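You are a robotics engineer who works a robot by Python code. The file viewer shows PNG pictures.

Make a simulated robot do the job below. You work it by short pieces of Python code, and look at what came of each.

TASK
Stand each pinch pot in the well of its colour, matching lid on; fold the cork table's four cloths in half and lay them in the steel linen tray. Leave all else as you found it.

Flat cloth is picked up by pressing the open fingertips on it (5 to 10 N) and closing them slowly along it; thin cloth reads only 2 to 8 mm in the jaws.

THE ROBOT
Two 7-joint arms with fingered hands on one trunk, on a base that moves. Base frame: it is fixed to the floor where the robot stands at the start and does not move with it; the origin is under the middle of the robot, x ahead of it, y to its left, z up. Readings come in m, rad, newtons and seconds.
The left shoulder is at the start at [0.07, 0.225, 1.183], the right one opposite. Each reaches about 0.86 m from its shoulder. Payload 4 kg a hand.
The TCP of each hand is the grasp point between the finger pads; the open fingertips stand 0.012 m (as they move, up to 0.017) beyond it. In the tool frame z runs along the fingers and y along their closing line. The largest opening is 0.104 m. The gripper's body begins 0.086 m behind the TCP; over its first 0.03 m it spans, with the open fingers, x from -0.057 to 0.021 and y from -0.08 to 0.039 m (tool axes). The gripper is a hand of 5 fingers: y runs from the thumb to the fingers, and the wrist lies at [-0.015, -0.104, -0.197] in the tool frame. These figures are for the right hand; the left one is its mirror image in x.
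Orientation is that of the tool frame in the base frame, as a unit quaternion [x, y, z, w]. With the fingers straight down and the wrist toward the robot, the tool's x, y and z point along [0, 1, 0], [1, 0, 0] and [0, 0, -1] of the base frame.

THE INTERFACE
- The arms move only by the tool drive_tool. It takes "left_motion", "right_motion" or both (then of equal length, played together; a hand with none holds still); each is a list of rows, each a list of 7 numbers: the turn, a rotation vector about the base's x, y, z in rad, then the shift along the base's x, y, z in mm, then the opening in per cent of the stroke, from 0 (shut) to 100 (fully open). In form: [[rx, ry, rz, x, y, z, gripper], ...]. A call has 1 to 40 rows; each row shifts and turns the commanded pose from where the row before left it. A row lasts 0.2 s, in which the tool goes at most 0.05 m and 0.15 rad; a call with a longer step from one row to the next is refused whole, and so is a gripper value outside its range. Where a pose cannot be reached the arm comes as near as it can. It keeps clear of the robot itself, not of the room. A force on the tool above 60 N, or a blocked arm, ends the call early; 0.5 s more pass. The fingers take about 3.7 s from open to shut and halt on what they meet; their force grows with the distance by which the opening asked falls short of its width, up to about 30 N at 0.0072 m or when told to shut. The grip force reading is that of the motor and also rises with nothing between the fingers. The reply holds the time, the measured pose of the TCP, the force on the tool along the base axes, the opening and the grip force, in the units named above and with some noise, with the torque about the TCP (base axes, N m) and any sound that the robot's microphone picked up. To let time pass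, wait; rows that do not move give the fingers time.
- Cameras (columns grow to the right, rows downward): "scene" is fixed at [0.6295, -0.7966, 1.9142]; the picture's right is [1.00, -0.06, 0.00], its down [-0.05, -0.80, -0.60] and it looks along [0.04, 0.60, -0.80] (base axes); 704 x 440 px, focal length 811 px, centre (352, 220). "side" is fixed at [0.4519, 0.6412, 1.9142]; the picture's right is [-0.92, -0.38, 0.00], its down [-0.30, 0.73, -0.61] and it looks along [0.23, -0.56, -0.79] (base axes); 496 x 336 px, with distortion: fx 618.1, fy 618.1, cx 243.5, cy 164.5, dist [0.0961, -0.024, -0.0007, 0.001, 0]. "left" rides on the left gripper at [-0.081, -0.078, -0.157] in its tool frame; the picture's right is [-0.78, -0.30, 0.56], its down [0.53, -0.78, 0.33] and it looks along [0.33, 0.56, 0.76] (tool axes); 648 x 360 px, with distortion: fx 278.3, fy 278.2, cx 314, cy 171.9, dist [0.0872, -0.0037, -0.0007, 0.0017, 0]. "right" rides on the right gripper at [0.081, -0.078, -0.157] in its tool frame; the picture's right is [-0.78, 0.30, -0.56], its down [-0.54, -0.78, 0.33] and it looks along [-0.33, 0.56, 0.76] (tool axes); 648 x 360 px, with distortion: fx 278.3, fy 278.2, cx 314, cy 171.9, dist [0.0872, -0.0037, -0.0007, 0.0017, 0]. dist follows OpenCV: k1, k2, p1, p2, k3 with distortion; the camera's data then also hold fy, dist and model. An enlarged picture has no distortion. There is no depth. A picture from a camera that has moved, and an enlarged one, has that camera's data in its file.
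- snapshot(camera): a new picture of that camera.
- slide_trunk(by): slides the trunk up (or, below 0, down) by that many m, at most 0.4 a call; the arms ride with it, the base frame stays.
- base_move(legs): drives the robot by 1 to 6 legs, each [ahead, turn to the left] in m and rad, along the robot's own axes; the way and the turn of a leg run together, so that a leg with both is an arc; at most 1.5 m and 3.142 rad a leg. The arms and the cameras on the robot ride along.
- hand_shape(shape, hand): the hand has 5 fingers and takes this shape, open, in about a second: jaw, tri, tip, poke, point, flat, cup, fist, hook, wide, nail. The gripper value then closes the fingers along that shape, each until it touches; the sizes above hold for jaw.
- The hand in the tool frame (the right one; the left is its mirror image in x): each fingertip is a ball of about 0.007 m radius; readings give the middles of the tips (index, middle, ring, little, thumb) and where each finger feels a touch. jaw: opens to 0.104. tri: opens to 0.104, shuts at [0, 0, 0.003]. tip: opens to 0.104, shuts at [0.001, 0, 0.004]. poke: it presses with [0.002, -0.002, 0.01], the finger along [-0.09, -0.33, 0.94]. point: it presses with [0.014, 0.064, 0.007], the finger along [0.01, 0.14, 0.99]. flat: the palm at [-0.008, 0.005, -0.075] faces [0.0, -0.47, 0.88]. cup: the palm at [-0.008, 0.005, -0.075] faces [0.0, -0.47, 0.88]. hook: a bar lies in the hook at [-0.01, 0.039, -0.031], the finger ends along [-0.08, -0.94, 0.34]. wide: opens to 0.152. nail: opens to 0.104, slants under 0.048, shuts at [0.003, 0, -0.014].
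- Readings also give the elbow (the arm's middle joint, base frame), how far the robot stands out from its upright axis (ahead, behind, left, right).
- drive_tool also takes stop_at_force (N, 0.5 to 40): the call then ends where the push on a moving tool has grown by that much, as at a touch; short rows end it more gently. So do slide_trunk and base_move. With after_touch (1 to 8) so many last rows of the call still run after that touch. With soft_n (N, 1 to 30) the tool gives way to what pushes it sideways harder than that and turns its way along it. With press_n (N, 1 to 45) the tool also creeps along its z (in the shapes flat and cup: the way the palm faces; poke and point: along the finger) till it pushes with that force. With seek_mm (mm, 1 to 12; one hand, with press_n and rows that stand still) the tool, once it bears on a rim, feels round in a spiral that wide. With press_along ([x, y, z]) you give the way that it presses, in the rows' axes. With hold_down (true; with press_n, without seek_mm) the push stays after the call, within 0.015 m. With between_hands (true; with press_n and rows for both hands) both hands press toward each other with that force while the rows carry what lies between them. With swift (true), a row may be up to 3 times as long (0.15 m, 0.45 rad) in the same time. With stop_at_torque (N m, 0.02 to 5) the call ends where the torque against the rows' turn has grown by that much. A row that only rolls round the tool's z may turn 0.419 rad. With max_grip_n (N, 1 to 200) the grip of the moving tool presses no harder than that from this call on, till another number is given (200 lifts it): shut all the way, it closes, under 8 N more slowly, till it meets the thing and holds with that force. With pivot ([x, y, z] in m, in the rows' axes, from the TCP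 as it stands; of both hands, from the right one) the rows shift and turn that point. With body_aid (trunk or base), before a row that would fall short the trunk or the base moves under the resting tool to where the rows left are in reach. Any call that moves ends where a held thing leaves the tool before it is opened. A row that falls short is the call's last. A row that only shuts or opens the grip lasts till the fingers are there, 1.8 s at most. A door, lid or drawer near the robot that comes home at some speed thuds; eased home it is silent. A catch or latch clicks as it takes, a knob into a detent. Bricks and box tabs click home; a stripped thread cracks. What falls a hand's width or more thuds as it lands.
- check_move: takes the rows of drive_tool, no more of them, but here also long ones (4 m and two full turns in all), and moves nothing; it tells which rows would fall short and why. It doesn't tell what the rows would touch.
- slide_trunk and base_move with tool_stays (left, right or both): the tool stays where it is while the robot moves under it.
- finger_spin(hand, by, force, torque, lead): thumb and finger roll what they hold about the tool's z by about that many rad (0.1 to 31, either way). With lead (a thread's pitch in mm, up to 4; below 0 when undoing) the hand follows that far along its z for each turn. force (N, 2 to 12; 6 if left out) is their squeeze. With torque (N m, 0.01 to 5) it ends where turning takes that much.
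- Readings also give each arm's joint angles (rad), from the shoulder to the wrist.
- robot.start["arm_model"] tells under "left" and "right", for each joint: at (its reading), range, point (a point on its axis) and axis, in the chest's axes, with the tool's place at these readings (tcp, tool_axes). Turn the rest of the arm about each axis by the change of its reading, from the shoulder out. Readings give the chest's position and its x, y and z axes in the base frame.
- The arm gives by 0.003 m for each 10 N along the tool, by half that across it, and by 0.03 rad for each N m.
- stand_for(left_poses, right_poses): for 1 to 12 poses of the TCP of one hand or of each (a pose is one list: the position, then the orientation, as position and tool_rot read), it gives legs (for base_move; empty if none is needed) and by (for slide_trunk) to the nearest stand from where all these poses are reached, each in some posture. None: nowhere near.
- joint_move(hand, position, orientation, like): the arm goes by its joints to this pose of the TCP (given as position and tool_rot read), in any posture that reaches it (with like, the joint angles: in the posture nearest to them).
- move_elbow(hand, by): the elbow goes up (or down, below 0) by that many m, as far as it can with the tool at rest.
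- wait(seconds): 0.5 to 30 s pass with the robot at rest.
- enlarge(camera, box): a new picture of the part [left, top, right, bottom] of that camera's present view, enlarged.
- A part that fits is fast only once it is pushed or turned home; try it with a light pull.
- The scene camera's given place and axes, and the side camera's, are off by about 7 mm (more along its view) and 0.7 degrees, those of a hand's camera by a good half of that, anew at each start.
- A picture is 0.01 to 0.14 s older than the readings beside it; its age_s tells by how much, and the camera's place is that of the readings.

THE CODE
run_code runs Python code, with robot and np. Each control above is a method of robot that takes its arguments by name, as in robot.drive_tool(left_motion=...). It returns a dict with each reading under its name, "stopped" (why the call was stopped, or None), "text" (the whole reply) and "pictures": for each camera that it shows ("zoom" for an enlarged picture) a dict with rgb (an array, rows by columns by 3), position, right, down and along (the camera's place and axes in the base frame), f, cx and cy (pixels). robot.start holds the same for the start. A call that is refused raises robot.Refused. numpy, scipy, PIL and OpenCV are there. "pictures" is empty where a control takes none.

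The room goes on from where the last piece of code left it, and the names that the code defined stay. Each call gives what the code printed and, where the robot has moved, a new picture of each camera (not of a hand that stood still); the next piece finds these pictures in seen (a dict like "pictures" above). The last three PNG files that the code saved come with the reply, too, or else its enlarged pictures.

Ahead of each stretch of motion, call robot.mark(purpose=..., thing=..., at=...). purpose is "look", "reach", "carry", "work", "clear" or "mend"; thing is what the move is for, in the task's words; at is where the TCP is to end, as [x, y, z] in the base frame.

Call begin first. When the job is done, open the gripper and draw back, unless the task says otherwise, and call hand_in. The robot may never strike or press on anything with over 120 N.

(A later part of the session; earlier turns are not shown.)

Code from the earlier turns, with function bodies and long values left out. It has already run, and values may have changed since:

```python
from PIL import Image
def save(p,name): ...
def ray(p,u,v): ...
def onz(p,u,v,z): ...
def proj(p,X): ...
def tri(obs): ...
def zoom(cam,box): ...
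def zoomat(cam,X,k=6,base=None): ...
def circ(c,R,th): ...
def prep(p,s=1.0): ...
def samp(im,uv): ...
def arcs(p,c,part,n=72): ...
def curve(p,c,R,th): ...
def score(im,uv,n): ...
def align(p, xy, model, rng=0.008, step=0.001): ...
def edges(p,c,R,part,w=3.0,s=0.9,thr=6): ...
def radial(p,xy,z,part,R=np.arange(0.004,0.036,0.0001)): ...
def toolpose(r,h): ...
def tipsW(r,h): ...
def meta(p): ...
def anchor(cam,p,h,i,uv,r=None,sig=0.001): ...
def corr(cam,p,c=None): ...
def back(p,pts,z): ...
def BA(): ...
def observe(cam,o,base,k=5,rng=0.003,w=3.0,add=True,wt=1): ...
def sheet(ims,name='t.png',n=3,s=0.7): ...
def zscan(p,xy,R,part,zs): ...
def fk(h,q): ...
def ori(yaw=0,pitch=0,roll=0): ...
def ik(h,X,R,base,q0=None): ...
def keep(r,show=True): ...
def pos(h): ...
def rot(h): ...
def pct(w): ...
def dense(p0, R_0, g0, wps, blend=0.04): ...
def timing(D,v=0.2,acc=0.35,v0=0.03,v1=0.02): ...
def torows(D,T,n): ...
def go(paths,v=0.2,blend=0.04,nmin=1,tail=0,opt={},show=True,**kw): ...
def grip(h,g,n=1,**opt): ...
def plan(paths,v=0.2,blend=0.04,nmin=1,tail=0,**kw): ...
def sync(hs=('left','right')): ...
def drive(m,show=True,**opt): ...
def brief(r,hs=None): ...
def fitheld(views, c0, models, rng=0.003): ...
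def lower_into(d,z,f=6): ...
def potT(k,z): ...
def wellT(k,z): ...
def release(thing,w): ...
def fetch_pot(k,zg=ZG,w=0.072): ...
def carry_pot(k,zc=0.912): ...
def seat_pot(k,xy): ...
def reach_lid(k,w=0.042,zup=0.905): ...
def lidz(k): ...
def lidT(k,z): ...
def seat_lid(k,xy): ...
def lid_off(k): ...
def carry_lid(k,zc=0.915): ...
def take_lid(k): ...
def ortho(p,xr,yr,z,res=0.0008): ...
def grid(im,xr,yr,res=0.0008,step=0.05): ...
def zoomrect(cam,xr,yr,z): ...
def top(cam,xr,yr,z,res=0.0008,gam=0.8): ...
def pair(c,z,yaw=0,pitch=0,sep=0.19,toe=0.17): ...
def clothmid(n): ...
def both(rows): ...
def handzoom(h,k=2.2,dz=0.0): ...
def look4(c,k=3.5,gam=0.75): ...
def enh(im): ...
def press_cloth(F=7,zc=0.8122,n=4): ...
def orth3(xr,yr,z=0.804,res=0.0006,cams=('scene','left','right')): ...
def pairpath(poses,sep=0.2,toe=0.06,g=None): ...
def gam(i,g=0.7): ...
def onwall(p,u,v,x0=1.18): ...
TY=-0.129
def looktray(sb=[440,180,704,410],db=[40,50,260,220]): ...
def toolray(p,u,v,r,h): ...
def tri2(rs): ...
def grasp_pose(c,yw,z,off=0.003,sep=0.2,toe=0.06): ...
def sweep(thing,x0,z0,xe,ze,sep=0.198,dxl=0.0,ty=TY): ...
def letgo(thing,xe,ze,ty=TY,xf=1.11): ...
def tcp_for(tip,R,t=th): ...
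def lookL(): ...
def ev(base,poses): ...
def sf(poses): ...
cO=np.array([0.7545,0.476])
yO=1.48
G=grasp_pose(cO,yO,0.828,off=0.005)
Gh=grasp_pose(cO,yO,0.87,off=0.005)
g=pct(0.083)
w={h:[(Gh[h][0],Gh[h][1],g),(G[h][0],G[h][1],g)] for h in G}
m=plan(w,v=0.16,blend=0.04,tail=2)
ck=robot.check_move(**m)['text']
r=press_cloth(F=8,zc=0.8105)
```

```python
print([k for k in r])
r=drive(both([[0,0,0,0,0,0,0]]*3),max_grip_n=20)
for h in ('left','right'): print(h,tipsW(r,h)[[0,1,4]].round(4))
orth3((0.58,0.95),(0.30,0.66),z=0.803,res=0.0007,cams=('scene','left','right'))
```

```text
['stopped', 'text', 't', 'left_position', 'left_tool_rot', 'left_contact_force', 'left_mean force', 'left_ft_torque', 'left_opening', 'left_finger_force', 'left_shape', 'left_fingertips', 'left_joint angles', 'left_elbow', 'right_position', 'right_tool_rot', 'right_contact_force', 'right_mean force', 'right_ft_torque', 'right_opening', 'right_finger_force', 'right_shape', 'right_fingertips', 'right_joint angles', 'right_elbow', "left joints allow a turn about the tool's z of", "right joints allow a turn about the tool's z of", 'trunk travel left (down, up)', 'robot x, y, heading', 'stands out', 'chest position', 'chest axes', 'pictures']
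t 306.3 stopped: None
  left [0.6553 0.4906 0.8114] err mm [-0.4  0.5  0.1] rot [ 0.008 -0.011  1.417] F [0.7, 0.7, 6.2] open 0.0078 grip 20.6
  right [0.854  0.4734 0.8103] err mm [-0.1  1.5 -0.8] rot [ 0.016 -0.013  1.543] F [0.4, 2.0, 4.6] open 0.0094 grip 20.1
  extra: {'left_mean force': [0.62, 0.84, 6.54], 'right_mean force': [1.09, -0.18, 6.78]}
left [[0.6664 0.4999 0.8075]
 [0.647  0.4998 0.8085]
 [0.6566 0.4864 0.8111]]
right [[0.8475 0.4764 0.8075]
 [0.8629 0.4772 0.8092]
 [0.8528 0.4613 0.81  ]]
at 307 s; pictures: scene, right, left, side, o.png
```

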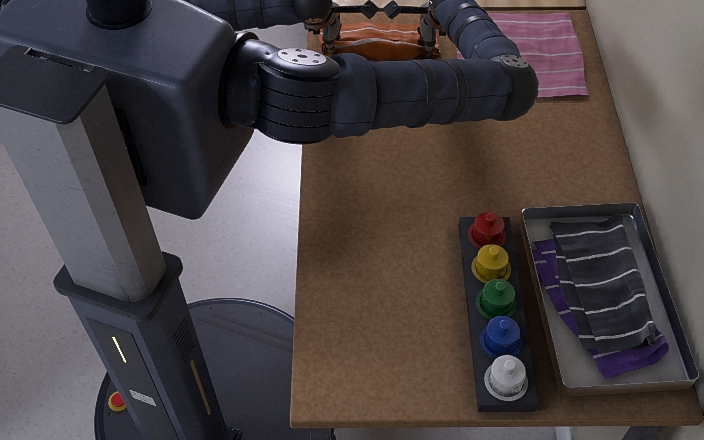

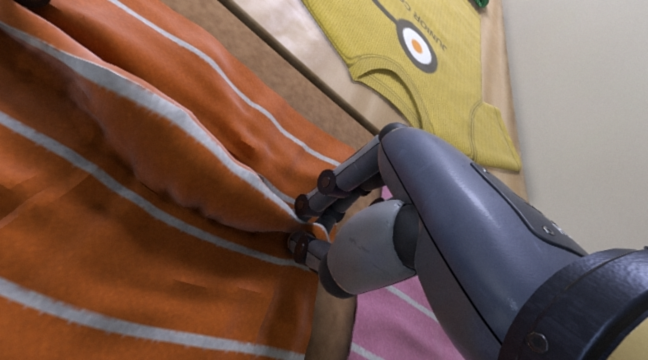

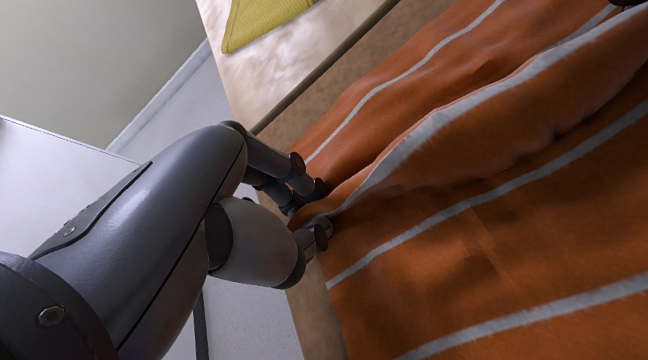

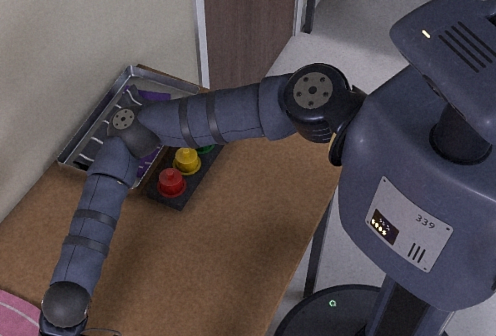

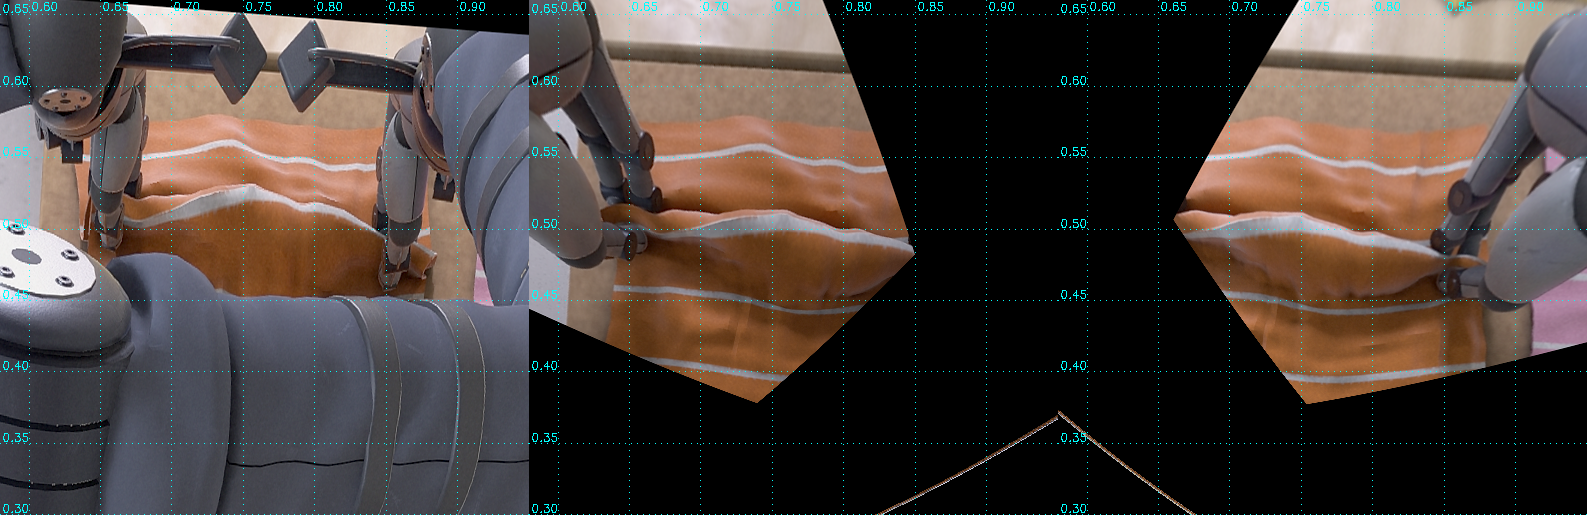

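```python
orth3((0.60,0.76),(0.36,0.60),z=0.803,res=0.0003,cams=('scene','left'))
Image.open('o.png').save('o1.png')
sheet([(255*(np.asarray(i)/255.)**0.7).astype(np.uint8) for i in [handzoom('left')['rgb'],handzoom('right')['rgb']]],n=2,s=1)
```

```text
at 307 s; pictures: o.png, o1.png, t.png
```

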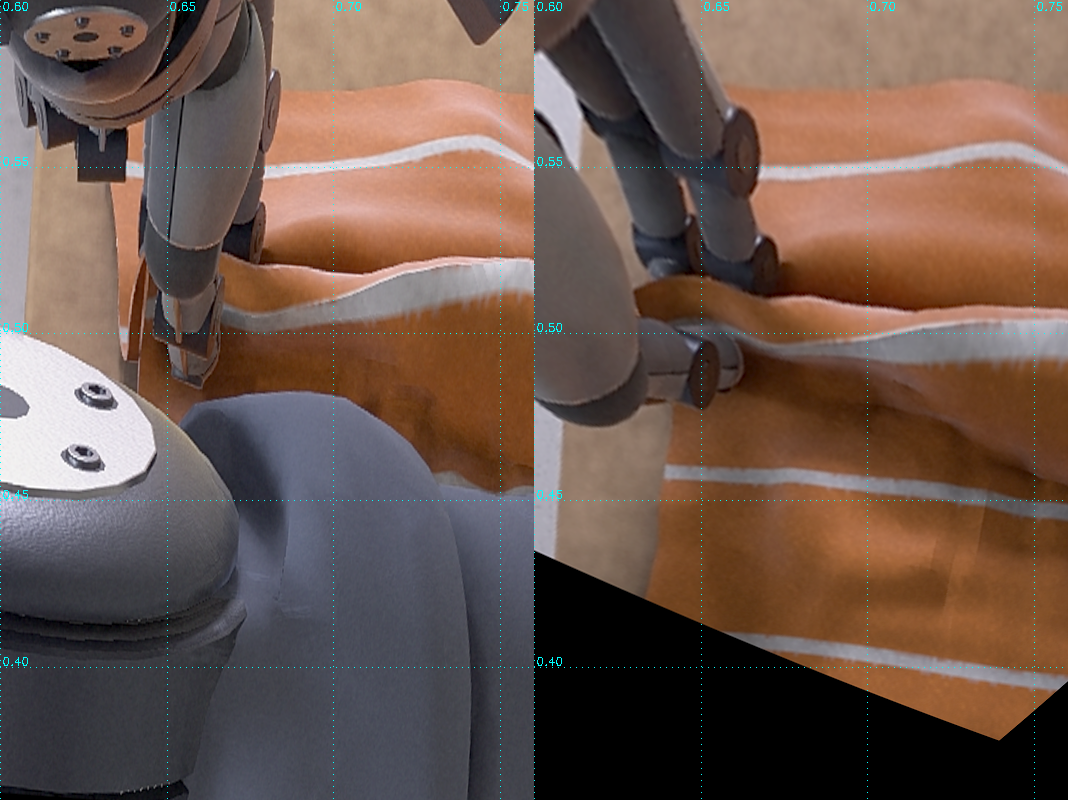

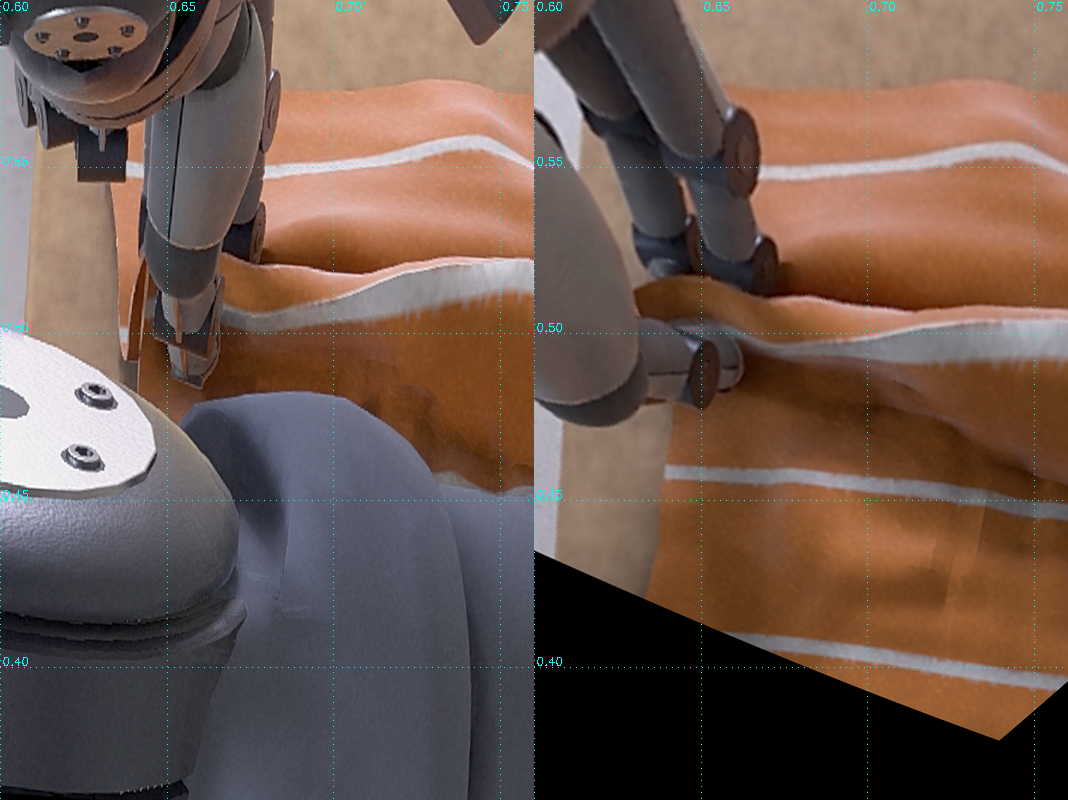

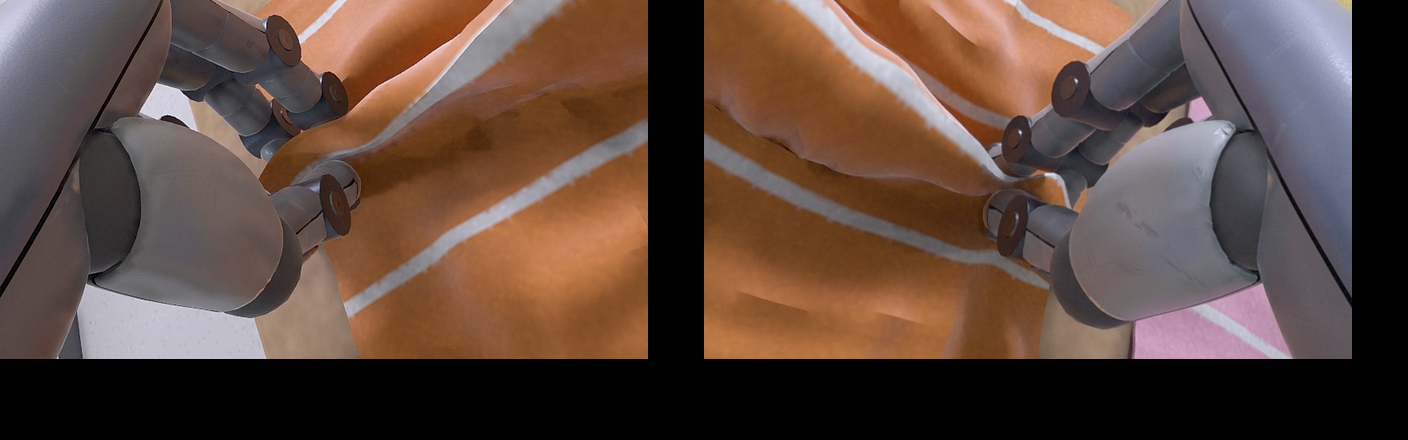

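```python
pS=corr('scene',robot.snapshot(camera='scene')['pictures']['scene'])
z1=zoomat('scene',np.array([0.66,0.50,0.81]),k=9,base=pS)
z2=zoomat('scene',np.array([0.85,0.49,0.81]),k=9,base=pS)
pl=corr('left',robot.snapshot(camera='left')['pictures']['left']); pr=corr('right',robot.snapshot(camera='right')['pictures']['right'])
z3=zoomat('left',np.array([0.66,0.495,0.812]),k=5,base=pl)
z4=zoomat('right',np.array([0.68,0.495,0.812]),k=4,base=pr)
sheet([(255*(np.asarray(i['rgb'])/255.)**0.65).astype(np.uint8) for i in [z1,z2,z3,z4]],n=2,s=1.1)
print(pl['position'],pr['position'])
```

```text
[0.7238 0.4025 0.9678] [0.7687 0.3963 0.9702]
at 307 s; pictures: t.png
```

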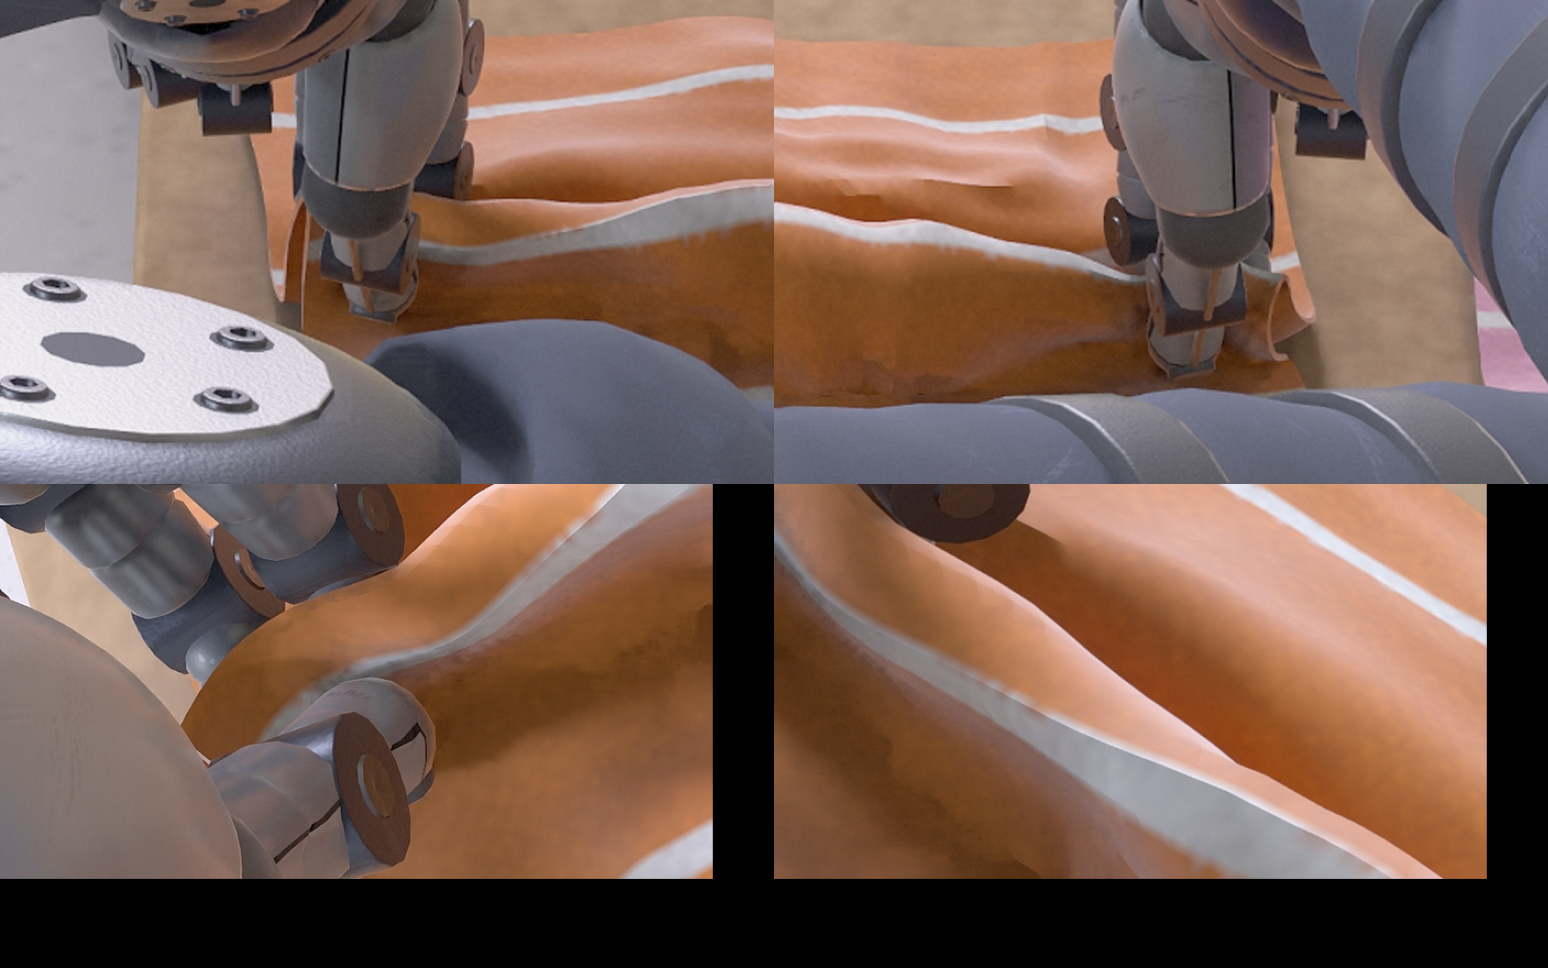

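```python
sync()
c0=(pos('left')+pos('right'))/2; print(c0, np.linalg.norm(pos('left')-pos('right')))
w=pairpath([(c0[0],c0[1],0.85,1.48,0.03),(c0[0],c0[1]-0.002,0.91,1.47,0.13),(0.745,0.470,0.96,1.42,0.21),(0.73,0.453,1.002,1.336,0.25)],sep=0.198)
m=plan(w,v=0.10,blend=0.02,acc=0.2,tail=2)
ck=robot.check_move(**m)['text']; print(len(m['left_motion']),ck)
if 'every row is in reach' in ck:
    robot.mark(purpose='carry',thing='orange cloth',at=list(map(float,w['right'][-1][0])))
    r=drive(m)
    for h in ('left','right'): print(h,tipsW(r,h)[[0,1,4]].round(4),r[h+'_joint angles'])
```

```text
[0.7547 0.482  0.8109] 0.19944608293972582
15 every row is in reach
left fingertips at the last pose, as now bent (base frame): [[0.645, 0.483, 0.997], [0.626, 0.486, 0.997], [0.605, 0.463, 1.061], [0.593, 0.465, 1.066], [0.634, 0.471, 0.997]]
right fingertips at the last pose, as now bent (base frame): [[0.818, 0.431, 0.996], [0.836, 0.424, 0.997], [0.847, 0.405, 1.063], [0.858, 0.4, 1.066], [0.823, 0.418, 0.994]]
t 310.4 stopped: None
  left [0.6335 0.4752 0.9977] err mm [-0.2 -0.8 -4.3] rot [ 0.172 -0.193  1.275] F [2.0, 0.0, -0.1] open 0.0029 grip 20.0
  right [0.8267 0.4283 0.9994] err mm [ 0.4 -1.7 -2.6] rot [ 0.152 -0.208  1.388] F [0.9, 0.2, 1.9] open 0.0 grip 19.8
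  extra: {'left_mean force': [1.85, -0.15, -0.09], 'right_mean force': [1.05, 0.64, 1.49]}
left [[0.6457 0.4832 0.9953]
 [0.6278 0.4844 0.9965]
 [0.6359 0.4711 0.996 ]] [1.122, 0.08, -1.182, 1.803, 0.218, -1.934, 1.299]
right [[0.8174 0.4317 0.9951]
 [0.8359 0.4245 0.9974]
 [0.8217 0.4188 0.9947]] [1.285, 1.11, -1.279, 2.005, 0.885, -0.965, 0.773]
at 310 s; pictures: scene, right, left, side
```

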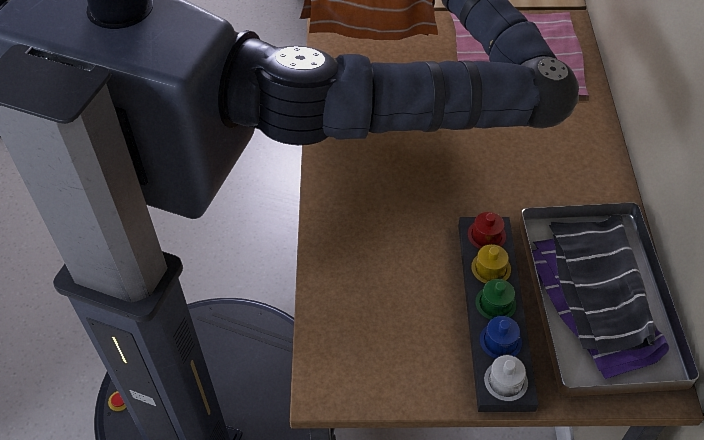

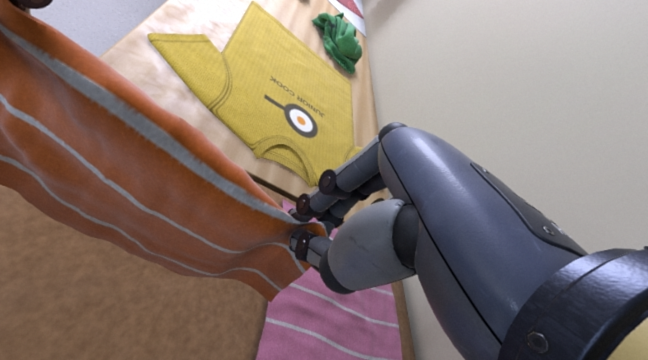

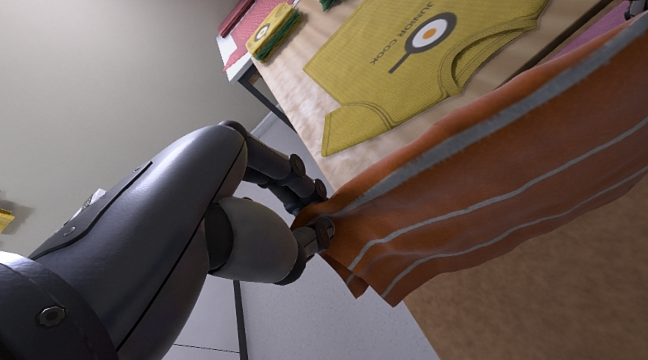

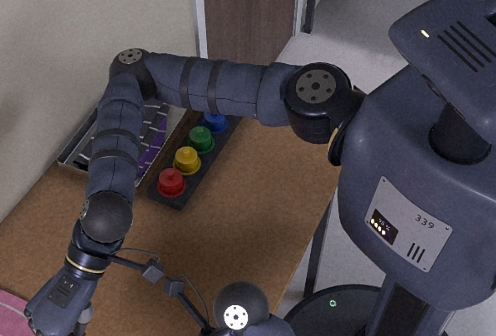

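```python
robot.mark(purpose='carry',thing='orange cloth',at=[0.95,TY-0.1,1.0])
r=robot.base_move(legs=[[0.135,0],[0,-1.30]]); keep(r,False); sync(); brief(r)
print(r['robot x, y, heading'],r['chest position'])
for h in ('left','right'): print(h,tipsW(r,h)[[0,1,4]].round(4),r[h+'_joint angles'])
```

```text
t 315.1 stopped: None
  left [ 0.9526 -0.0062  0.9979] err mm [0. 0. 0.] rot [ 0.016 -0.243 -0.018] F [0.3, -0.9, -0.2] open 0.0032 grip 19.5
  right [ 0.9604 -0.2053  0.9994] err mm [0. 0. 0.] rot [-0.006 -0.241  0.095] F [1.0, -1.0, 1.8] open 0.0 grip 19.6
[0.4205, 0.1245, -0.163] [0.4224, 0.1226, 1.1836]
left [[ 0.9632 -0.0155  0.9961]
 [ 0.9564  0.0035  0.9964]
 [ 0.949  -0.0095  0.9972]] [1.121, 0.084, -1.18, 1.808, 0.215, -1.929, 1.297]
right [[ 0.9612 -0.1955  0.9951]
 [ 0.9591 -0.2143  0.9959]
 [ 0.95   -0.203   0.9947]] [1.283, 1.11, -1.278, 2.007, 0.878, -0.965, 0.78]
at 315 s; pictures: scene, right, left, side
```

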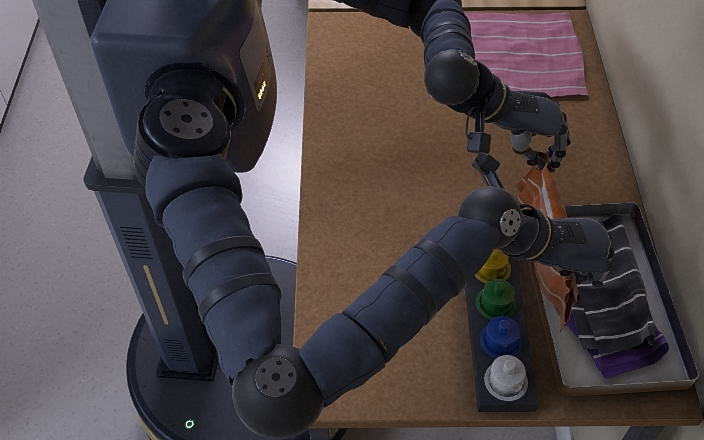

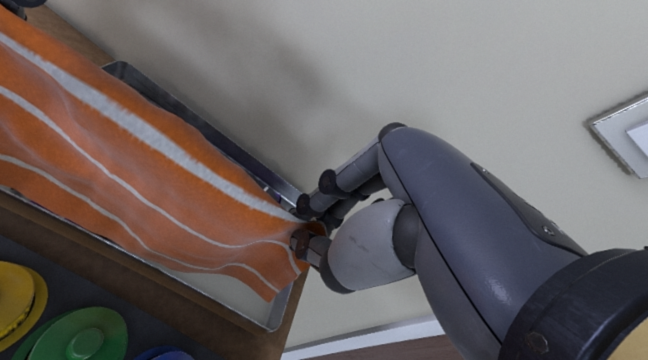

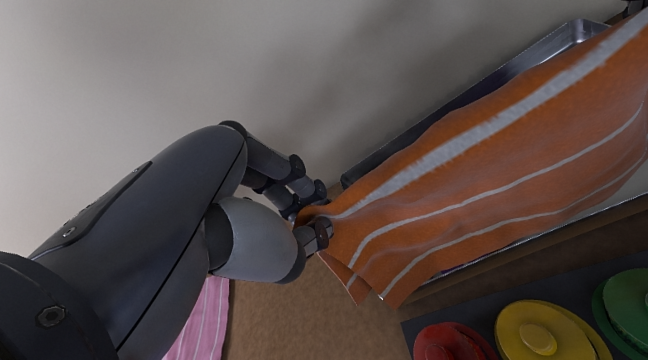

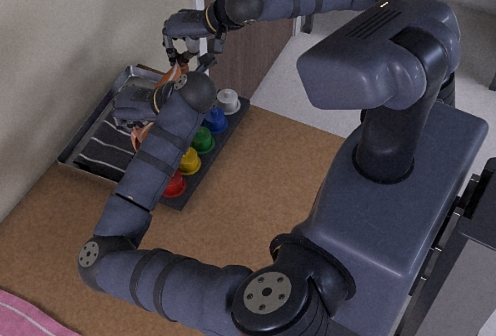

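```python
pS=corr('scene',robot.snapshot(camera='scene')['pictures']['scene'])
pD=corr('side',robot.snapshot(camera='side')['pictures']['side'])
pl=corr('left',robot.snapshot(camera='left')['pictures']['left']); pr=corr('right',robot.snapshot(camera='right')['pictures']['right'])
z1=corr('scene',zoomat('scene',np.array([0.95,0.0,0.94]),k=5,base=pS))
z2=corr('scene',zoomat('scene',np.array([0.96,-0.21,0.92]),k=5,base=pS))
z3=corr('left',zoomat('left',np.array([0.95,0.0,0.92]),k=3,base=pl))
z4=corr('right',zoomat('right',np.array([0.96,-0.21,0.92]),k=3,base=pr))
sheet([(255*(np.asarray(i['rgb'])/255.)**0.65).astype(np.uint8) for i in [z1,z2,z3,z4]],n=2,s=1)
```

```text
at 316 s; pictures: t.png
```

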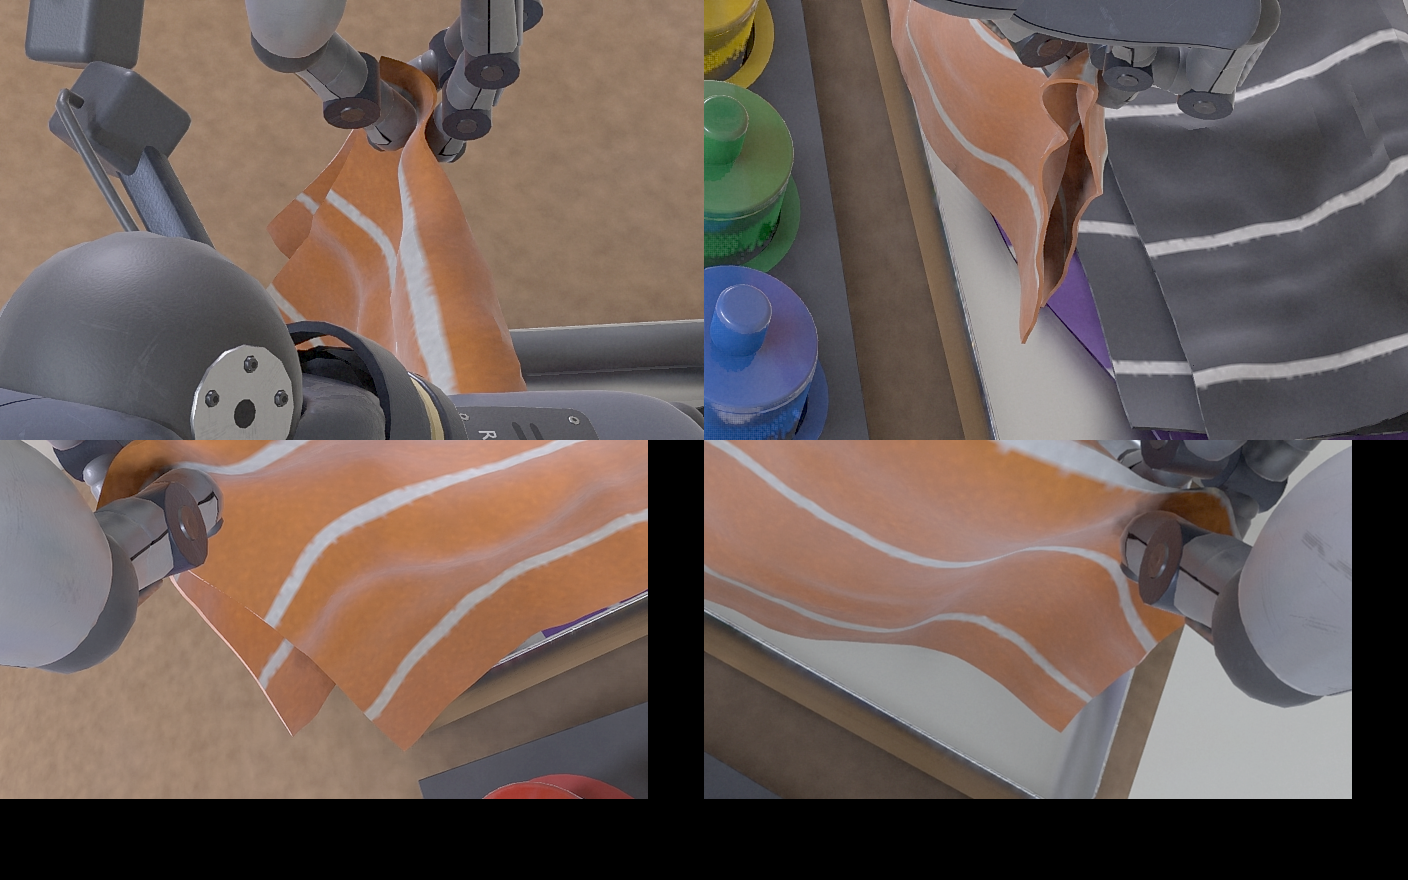

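```python
print('L far corner',tri([(z1,267,224),(z3,293,295)]))
print('L far stripe',tri([(z1,299,197),(z3,262,241)]))
print('L near stripe2',tri([(z1,329,193),(z3,268,183)]))
print('L near stripe1',tri([(z1,272,287),(z3,372,277)]))
print('R near corner',tri([(z2,319,343),(z4,357,292)]))
# hem line of the near flap from the two hand cameras
Image.fromarray(np.hstack([(255*(pl['rgb']/255.)**0.65).astype(np.uint8),(255*(pr['rgb']/255.)**0.65).astype(np.uint8)])).resize((1944,540)).save('a.png')
z5=corr('side',zoomat('side',np.array([0.95,-0.02,0.92]),k=4,base=pD))
z6=corr('scene',zoomat('scene',np.array([1.03,-0.12,0.86]),k=2.2,base=pS))
sheet([(255*(np.asarray(i['rgb'])/255.)**0.65).astype(np.uint8) for i in [z5,z6]],n=2,s=1)
```

```text
L far corner (array([0.9318, 0.025 , 0.9104]), [0.0004, 0.0004])
L far stripe (array([0.938 , 0.018 , 0.9323]), [0.0004, 0.0004])
L near stripe2 (array([0.9406, 0.0017, 0.9528]), [0.0, 0.0])
L near stripe1 (array([0.9297, 0.0032, 0.9052]), [0.0008, 0.0008])
R near corner (array([ 0.9474, -0.2397,  0.903 ]), [0.0002, 0.0002])
at 316 s; pictures: a.png, t.png
```

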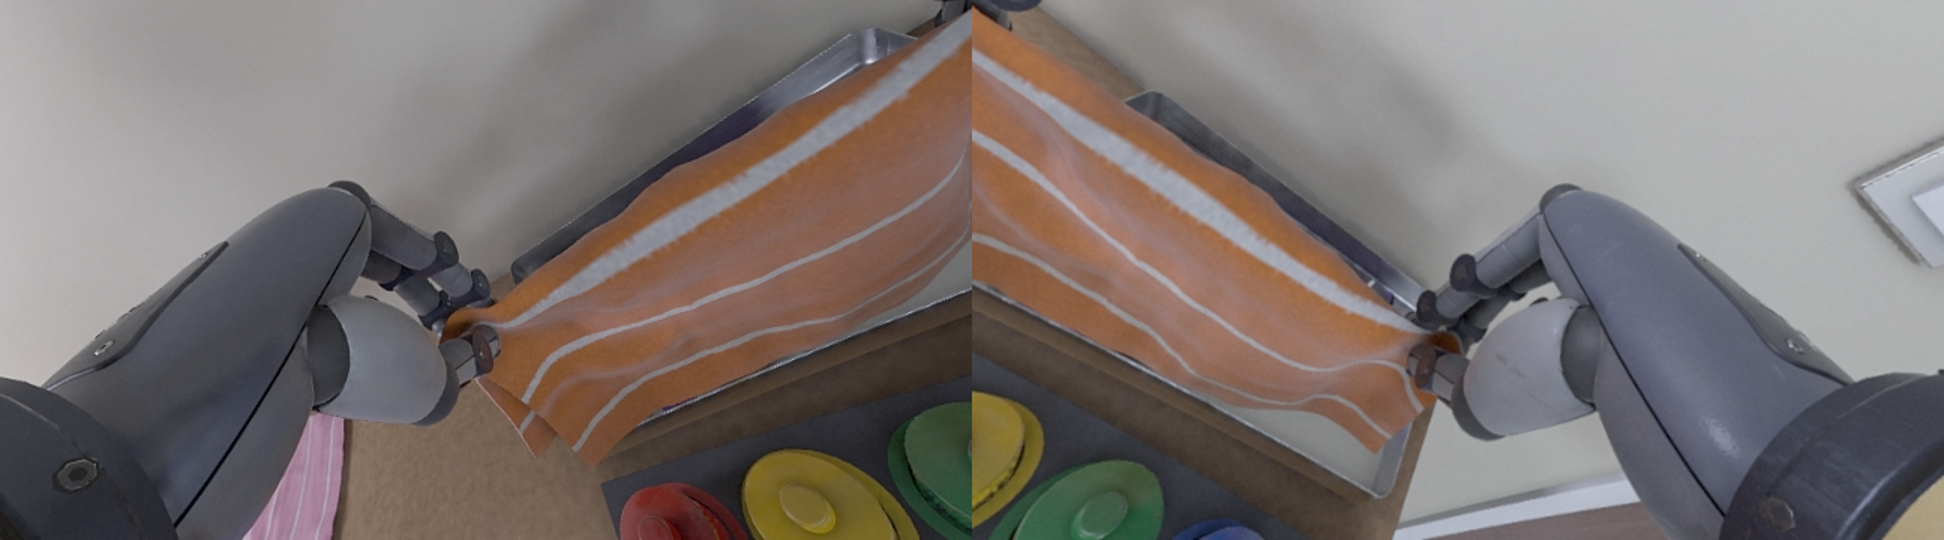

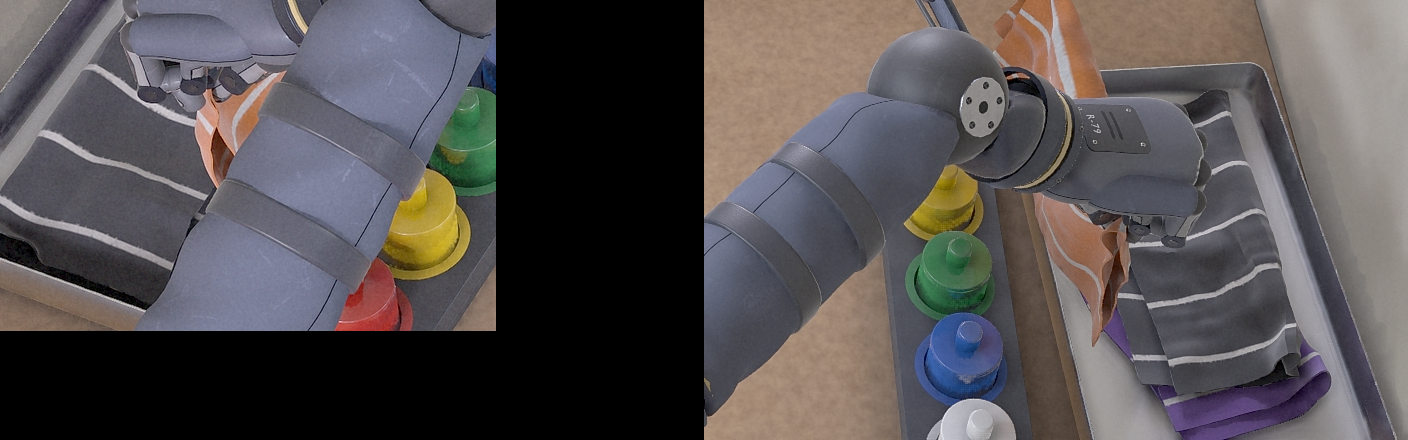

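```python
r=sweep('orange cloth',0.950,0.917,1.071,0.857,sep=0.198,dxl=0.008)
for h in ('left','right'): print(h,tipsW(r,h)[[0,1,4]].round(4),r[h+'_joint angles'],r[h+'_elbow'])
orth3((0.92,1.19),(-0.32,0.07),z=0.82,res=0.0007,cams=('scene','side','left','right'))
```

```text
t 319.7 stopped: None
  left [ 1.0791 -0.0295  0.857 ] err mm [0.1 0.5 0. ] rot [ 0.007 -0.154 -0.055] F [-2.3, -1.0, 0.4] open 0.0032 grip 20.2
  right [ 1.0709 -0.2275  0.8572] err mm [-0.1  0.5  0.2] rot [ 0.    -0.153  0.064] F [-0.2, 0.2, 1.0] open 0.0 grip 20.3
left [[ 1.0891 -0.0392  0.8543]
 [ 1.0831 -0.02    0.8551]
 [ 1.0753 -0.0327  0.8566]] [1.065, 0.005, -1.229, 1.133, 0.234, -1.306, 1.199] [0.812, 0.271, 1.03]
right [[ 1.0716 -0.2177  0.8529]
 [ 1.0691 -0.2365  0.8538]
 [ 1.0602 -0.2249  0.8534]] [1.173, 0.764, -1.388, 1.356, 0.897, -0.698, 0.581] [0.653, -0.3589, 1.089]
at 320 s; pictures: scene, right, left, side, o.png
```

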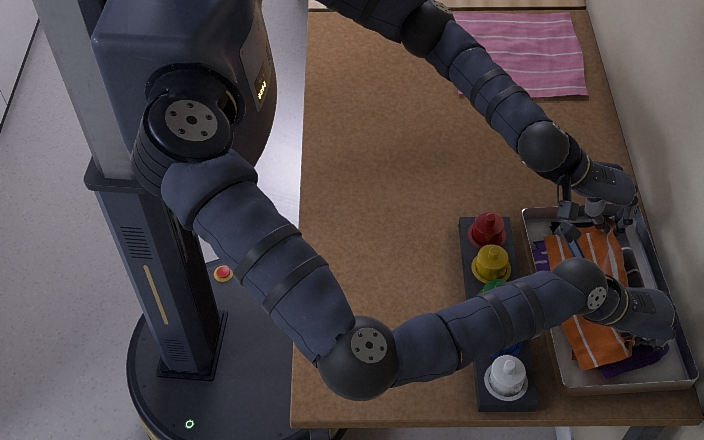

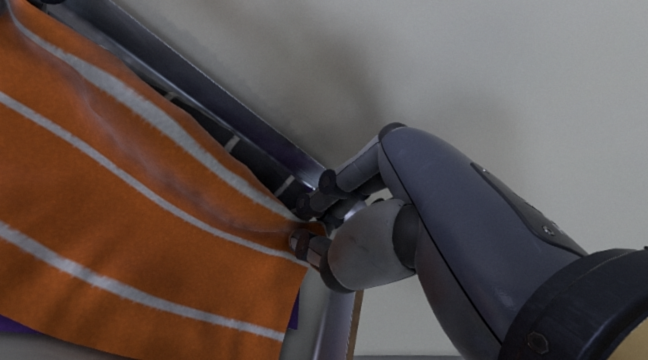

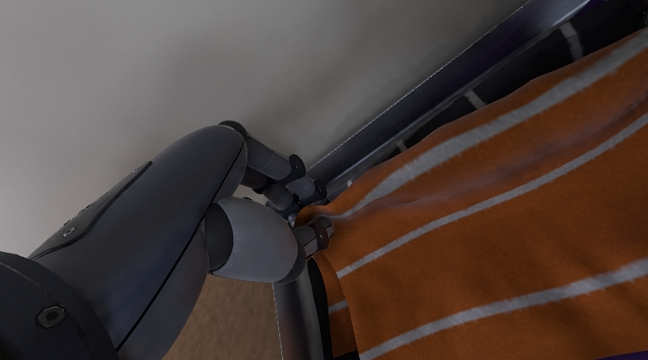

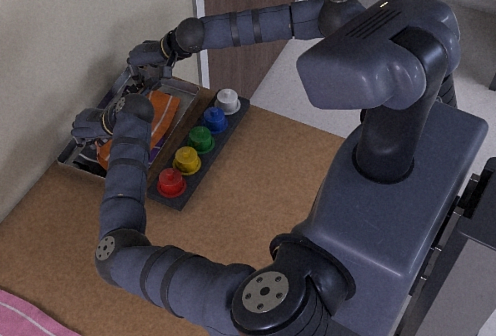

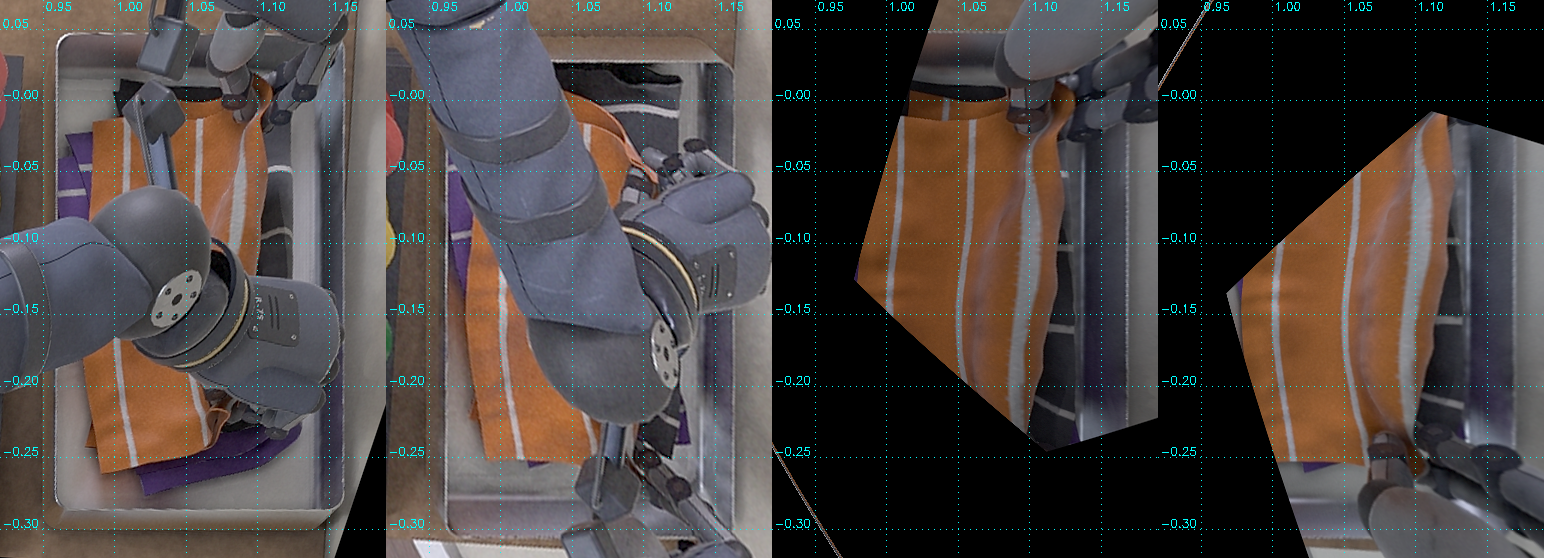

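```python
robot.mark(purpose='clear',thing='orange cloth',at=[1.06,-0.228,0.97])
r=drive(both([[0,0,0,0,0,0,pct(0.036)]]))
for h in ('left','right'): print(h,tipsW(r,h)[[0,1,4]].round(4))
looktray()
```

```text
t 321.0 stopped: None
  left [ 1.079  -0.0295  0.8569] err mm [ 0.   0.5 -0.1] rot [ 0.008 -0.156 -0.055] F [-1.9, -0.9, 0.4] open 0.0368 grip 0.0
  right [ 1.0713 -0.2275  0.8569] err mm [ 0.3  0.5 -0.1] rot [ 0.    -0.153  0.064] F [-0.1, 0.1, 1.0] open 0.0362 grip 0.0
  extra: {'left_mean force': [-1.86, -0.89, 0.4], 'right_mean force': [-0.12, 0.03, 0.82]}
left [[ 1.105  -0.0394  0.8571]
 [ 1.1046 -0.0214  0.8574]
 [ 1.0529 -0.028   0.8495]]
right [[ 1.0962 -0.2176  0.8568]
 [ 1.0974 -0.2354  0.8569]
 [ 1.0455 -0.2296  0.8504]]
at 321 s; pictures: scene, right, left, side, t.png
```

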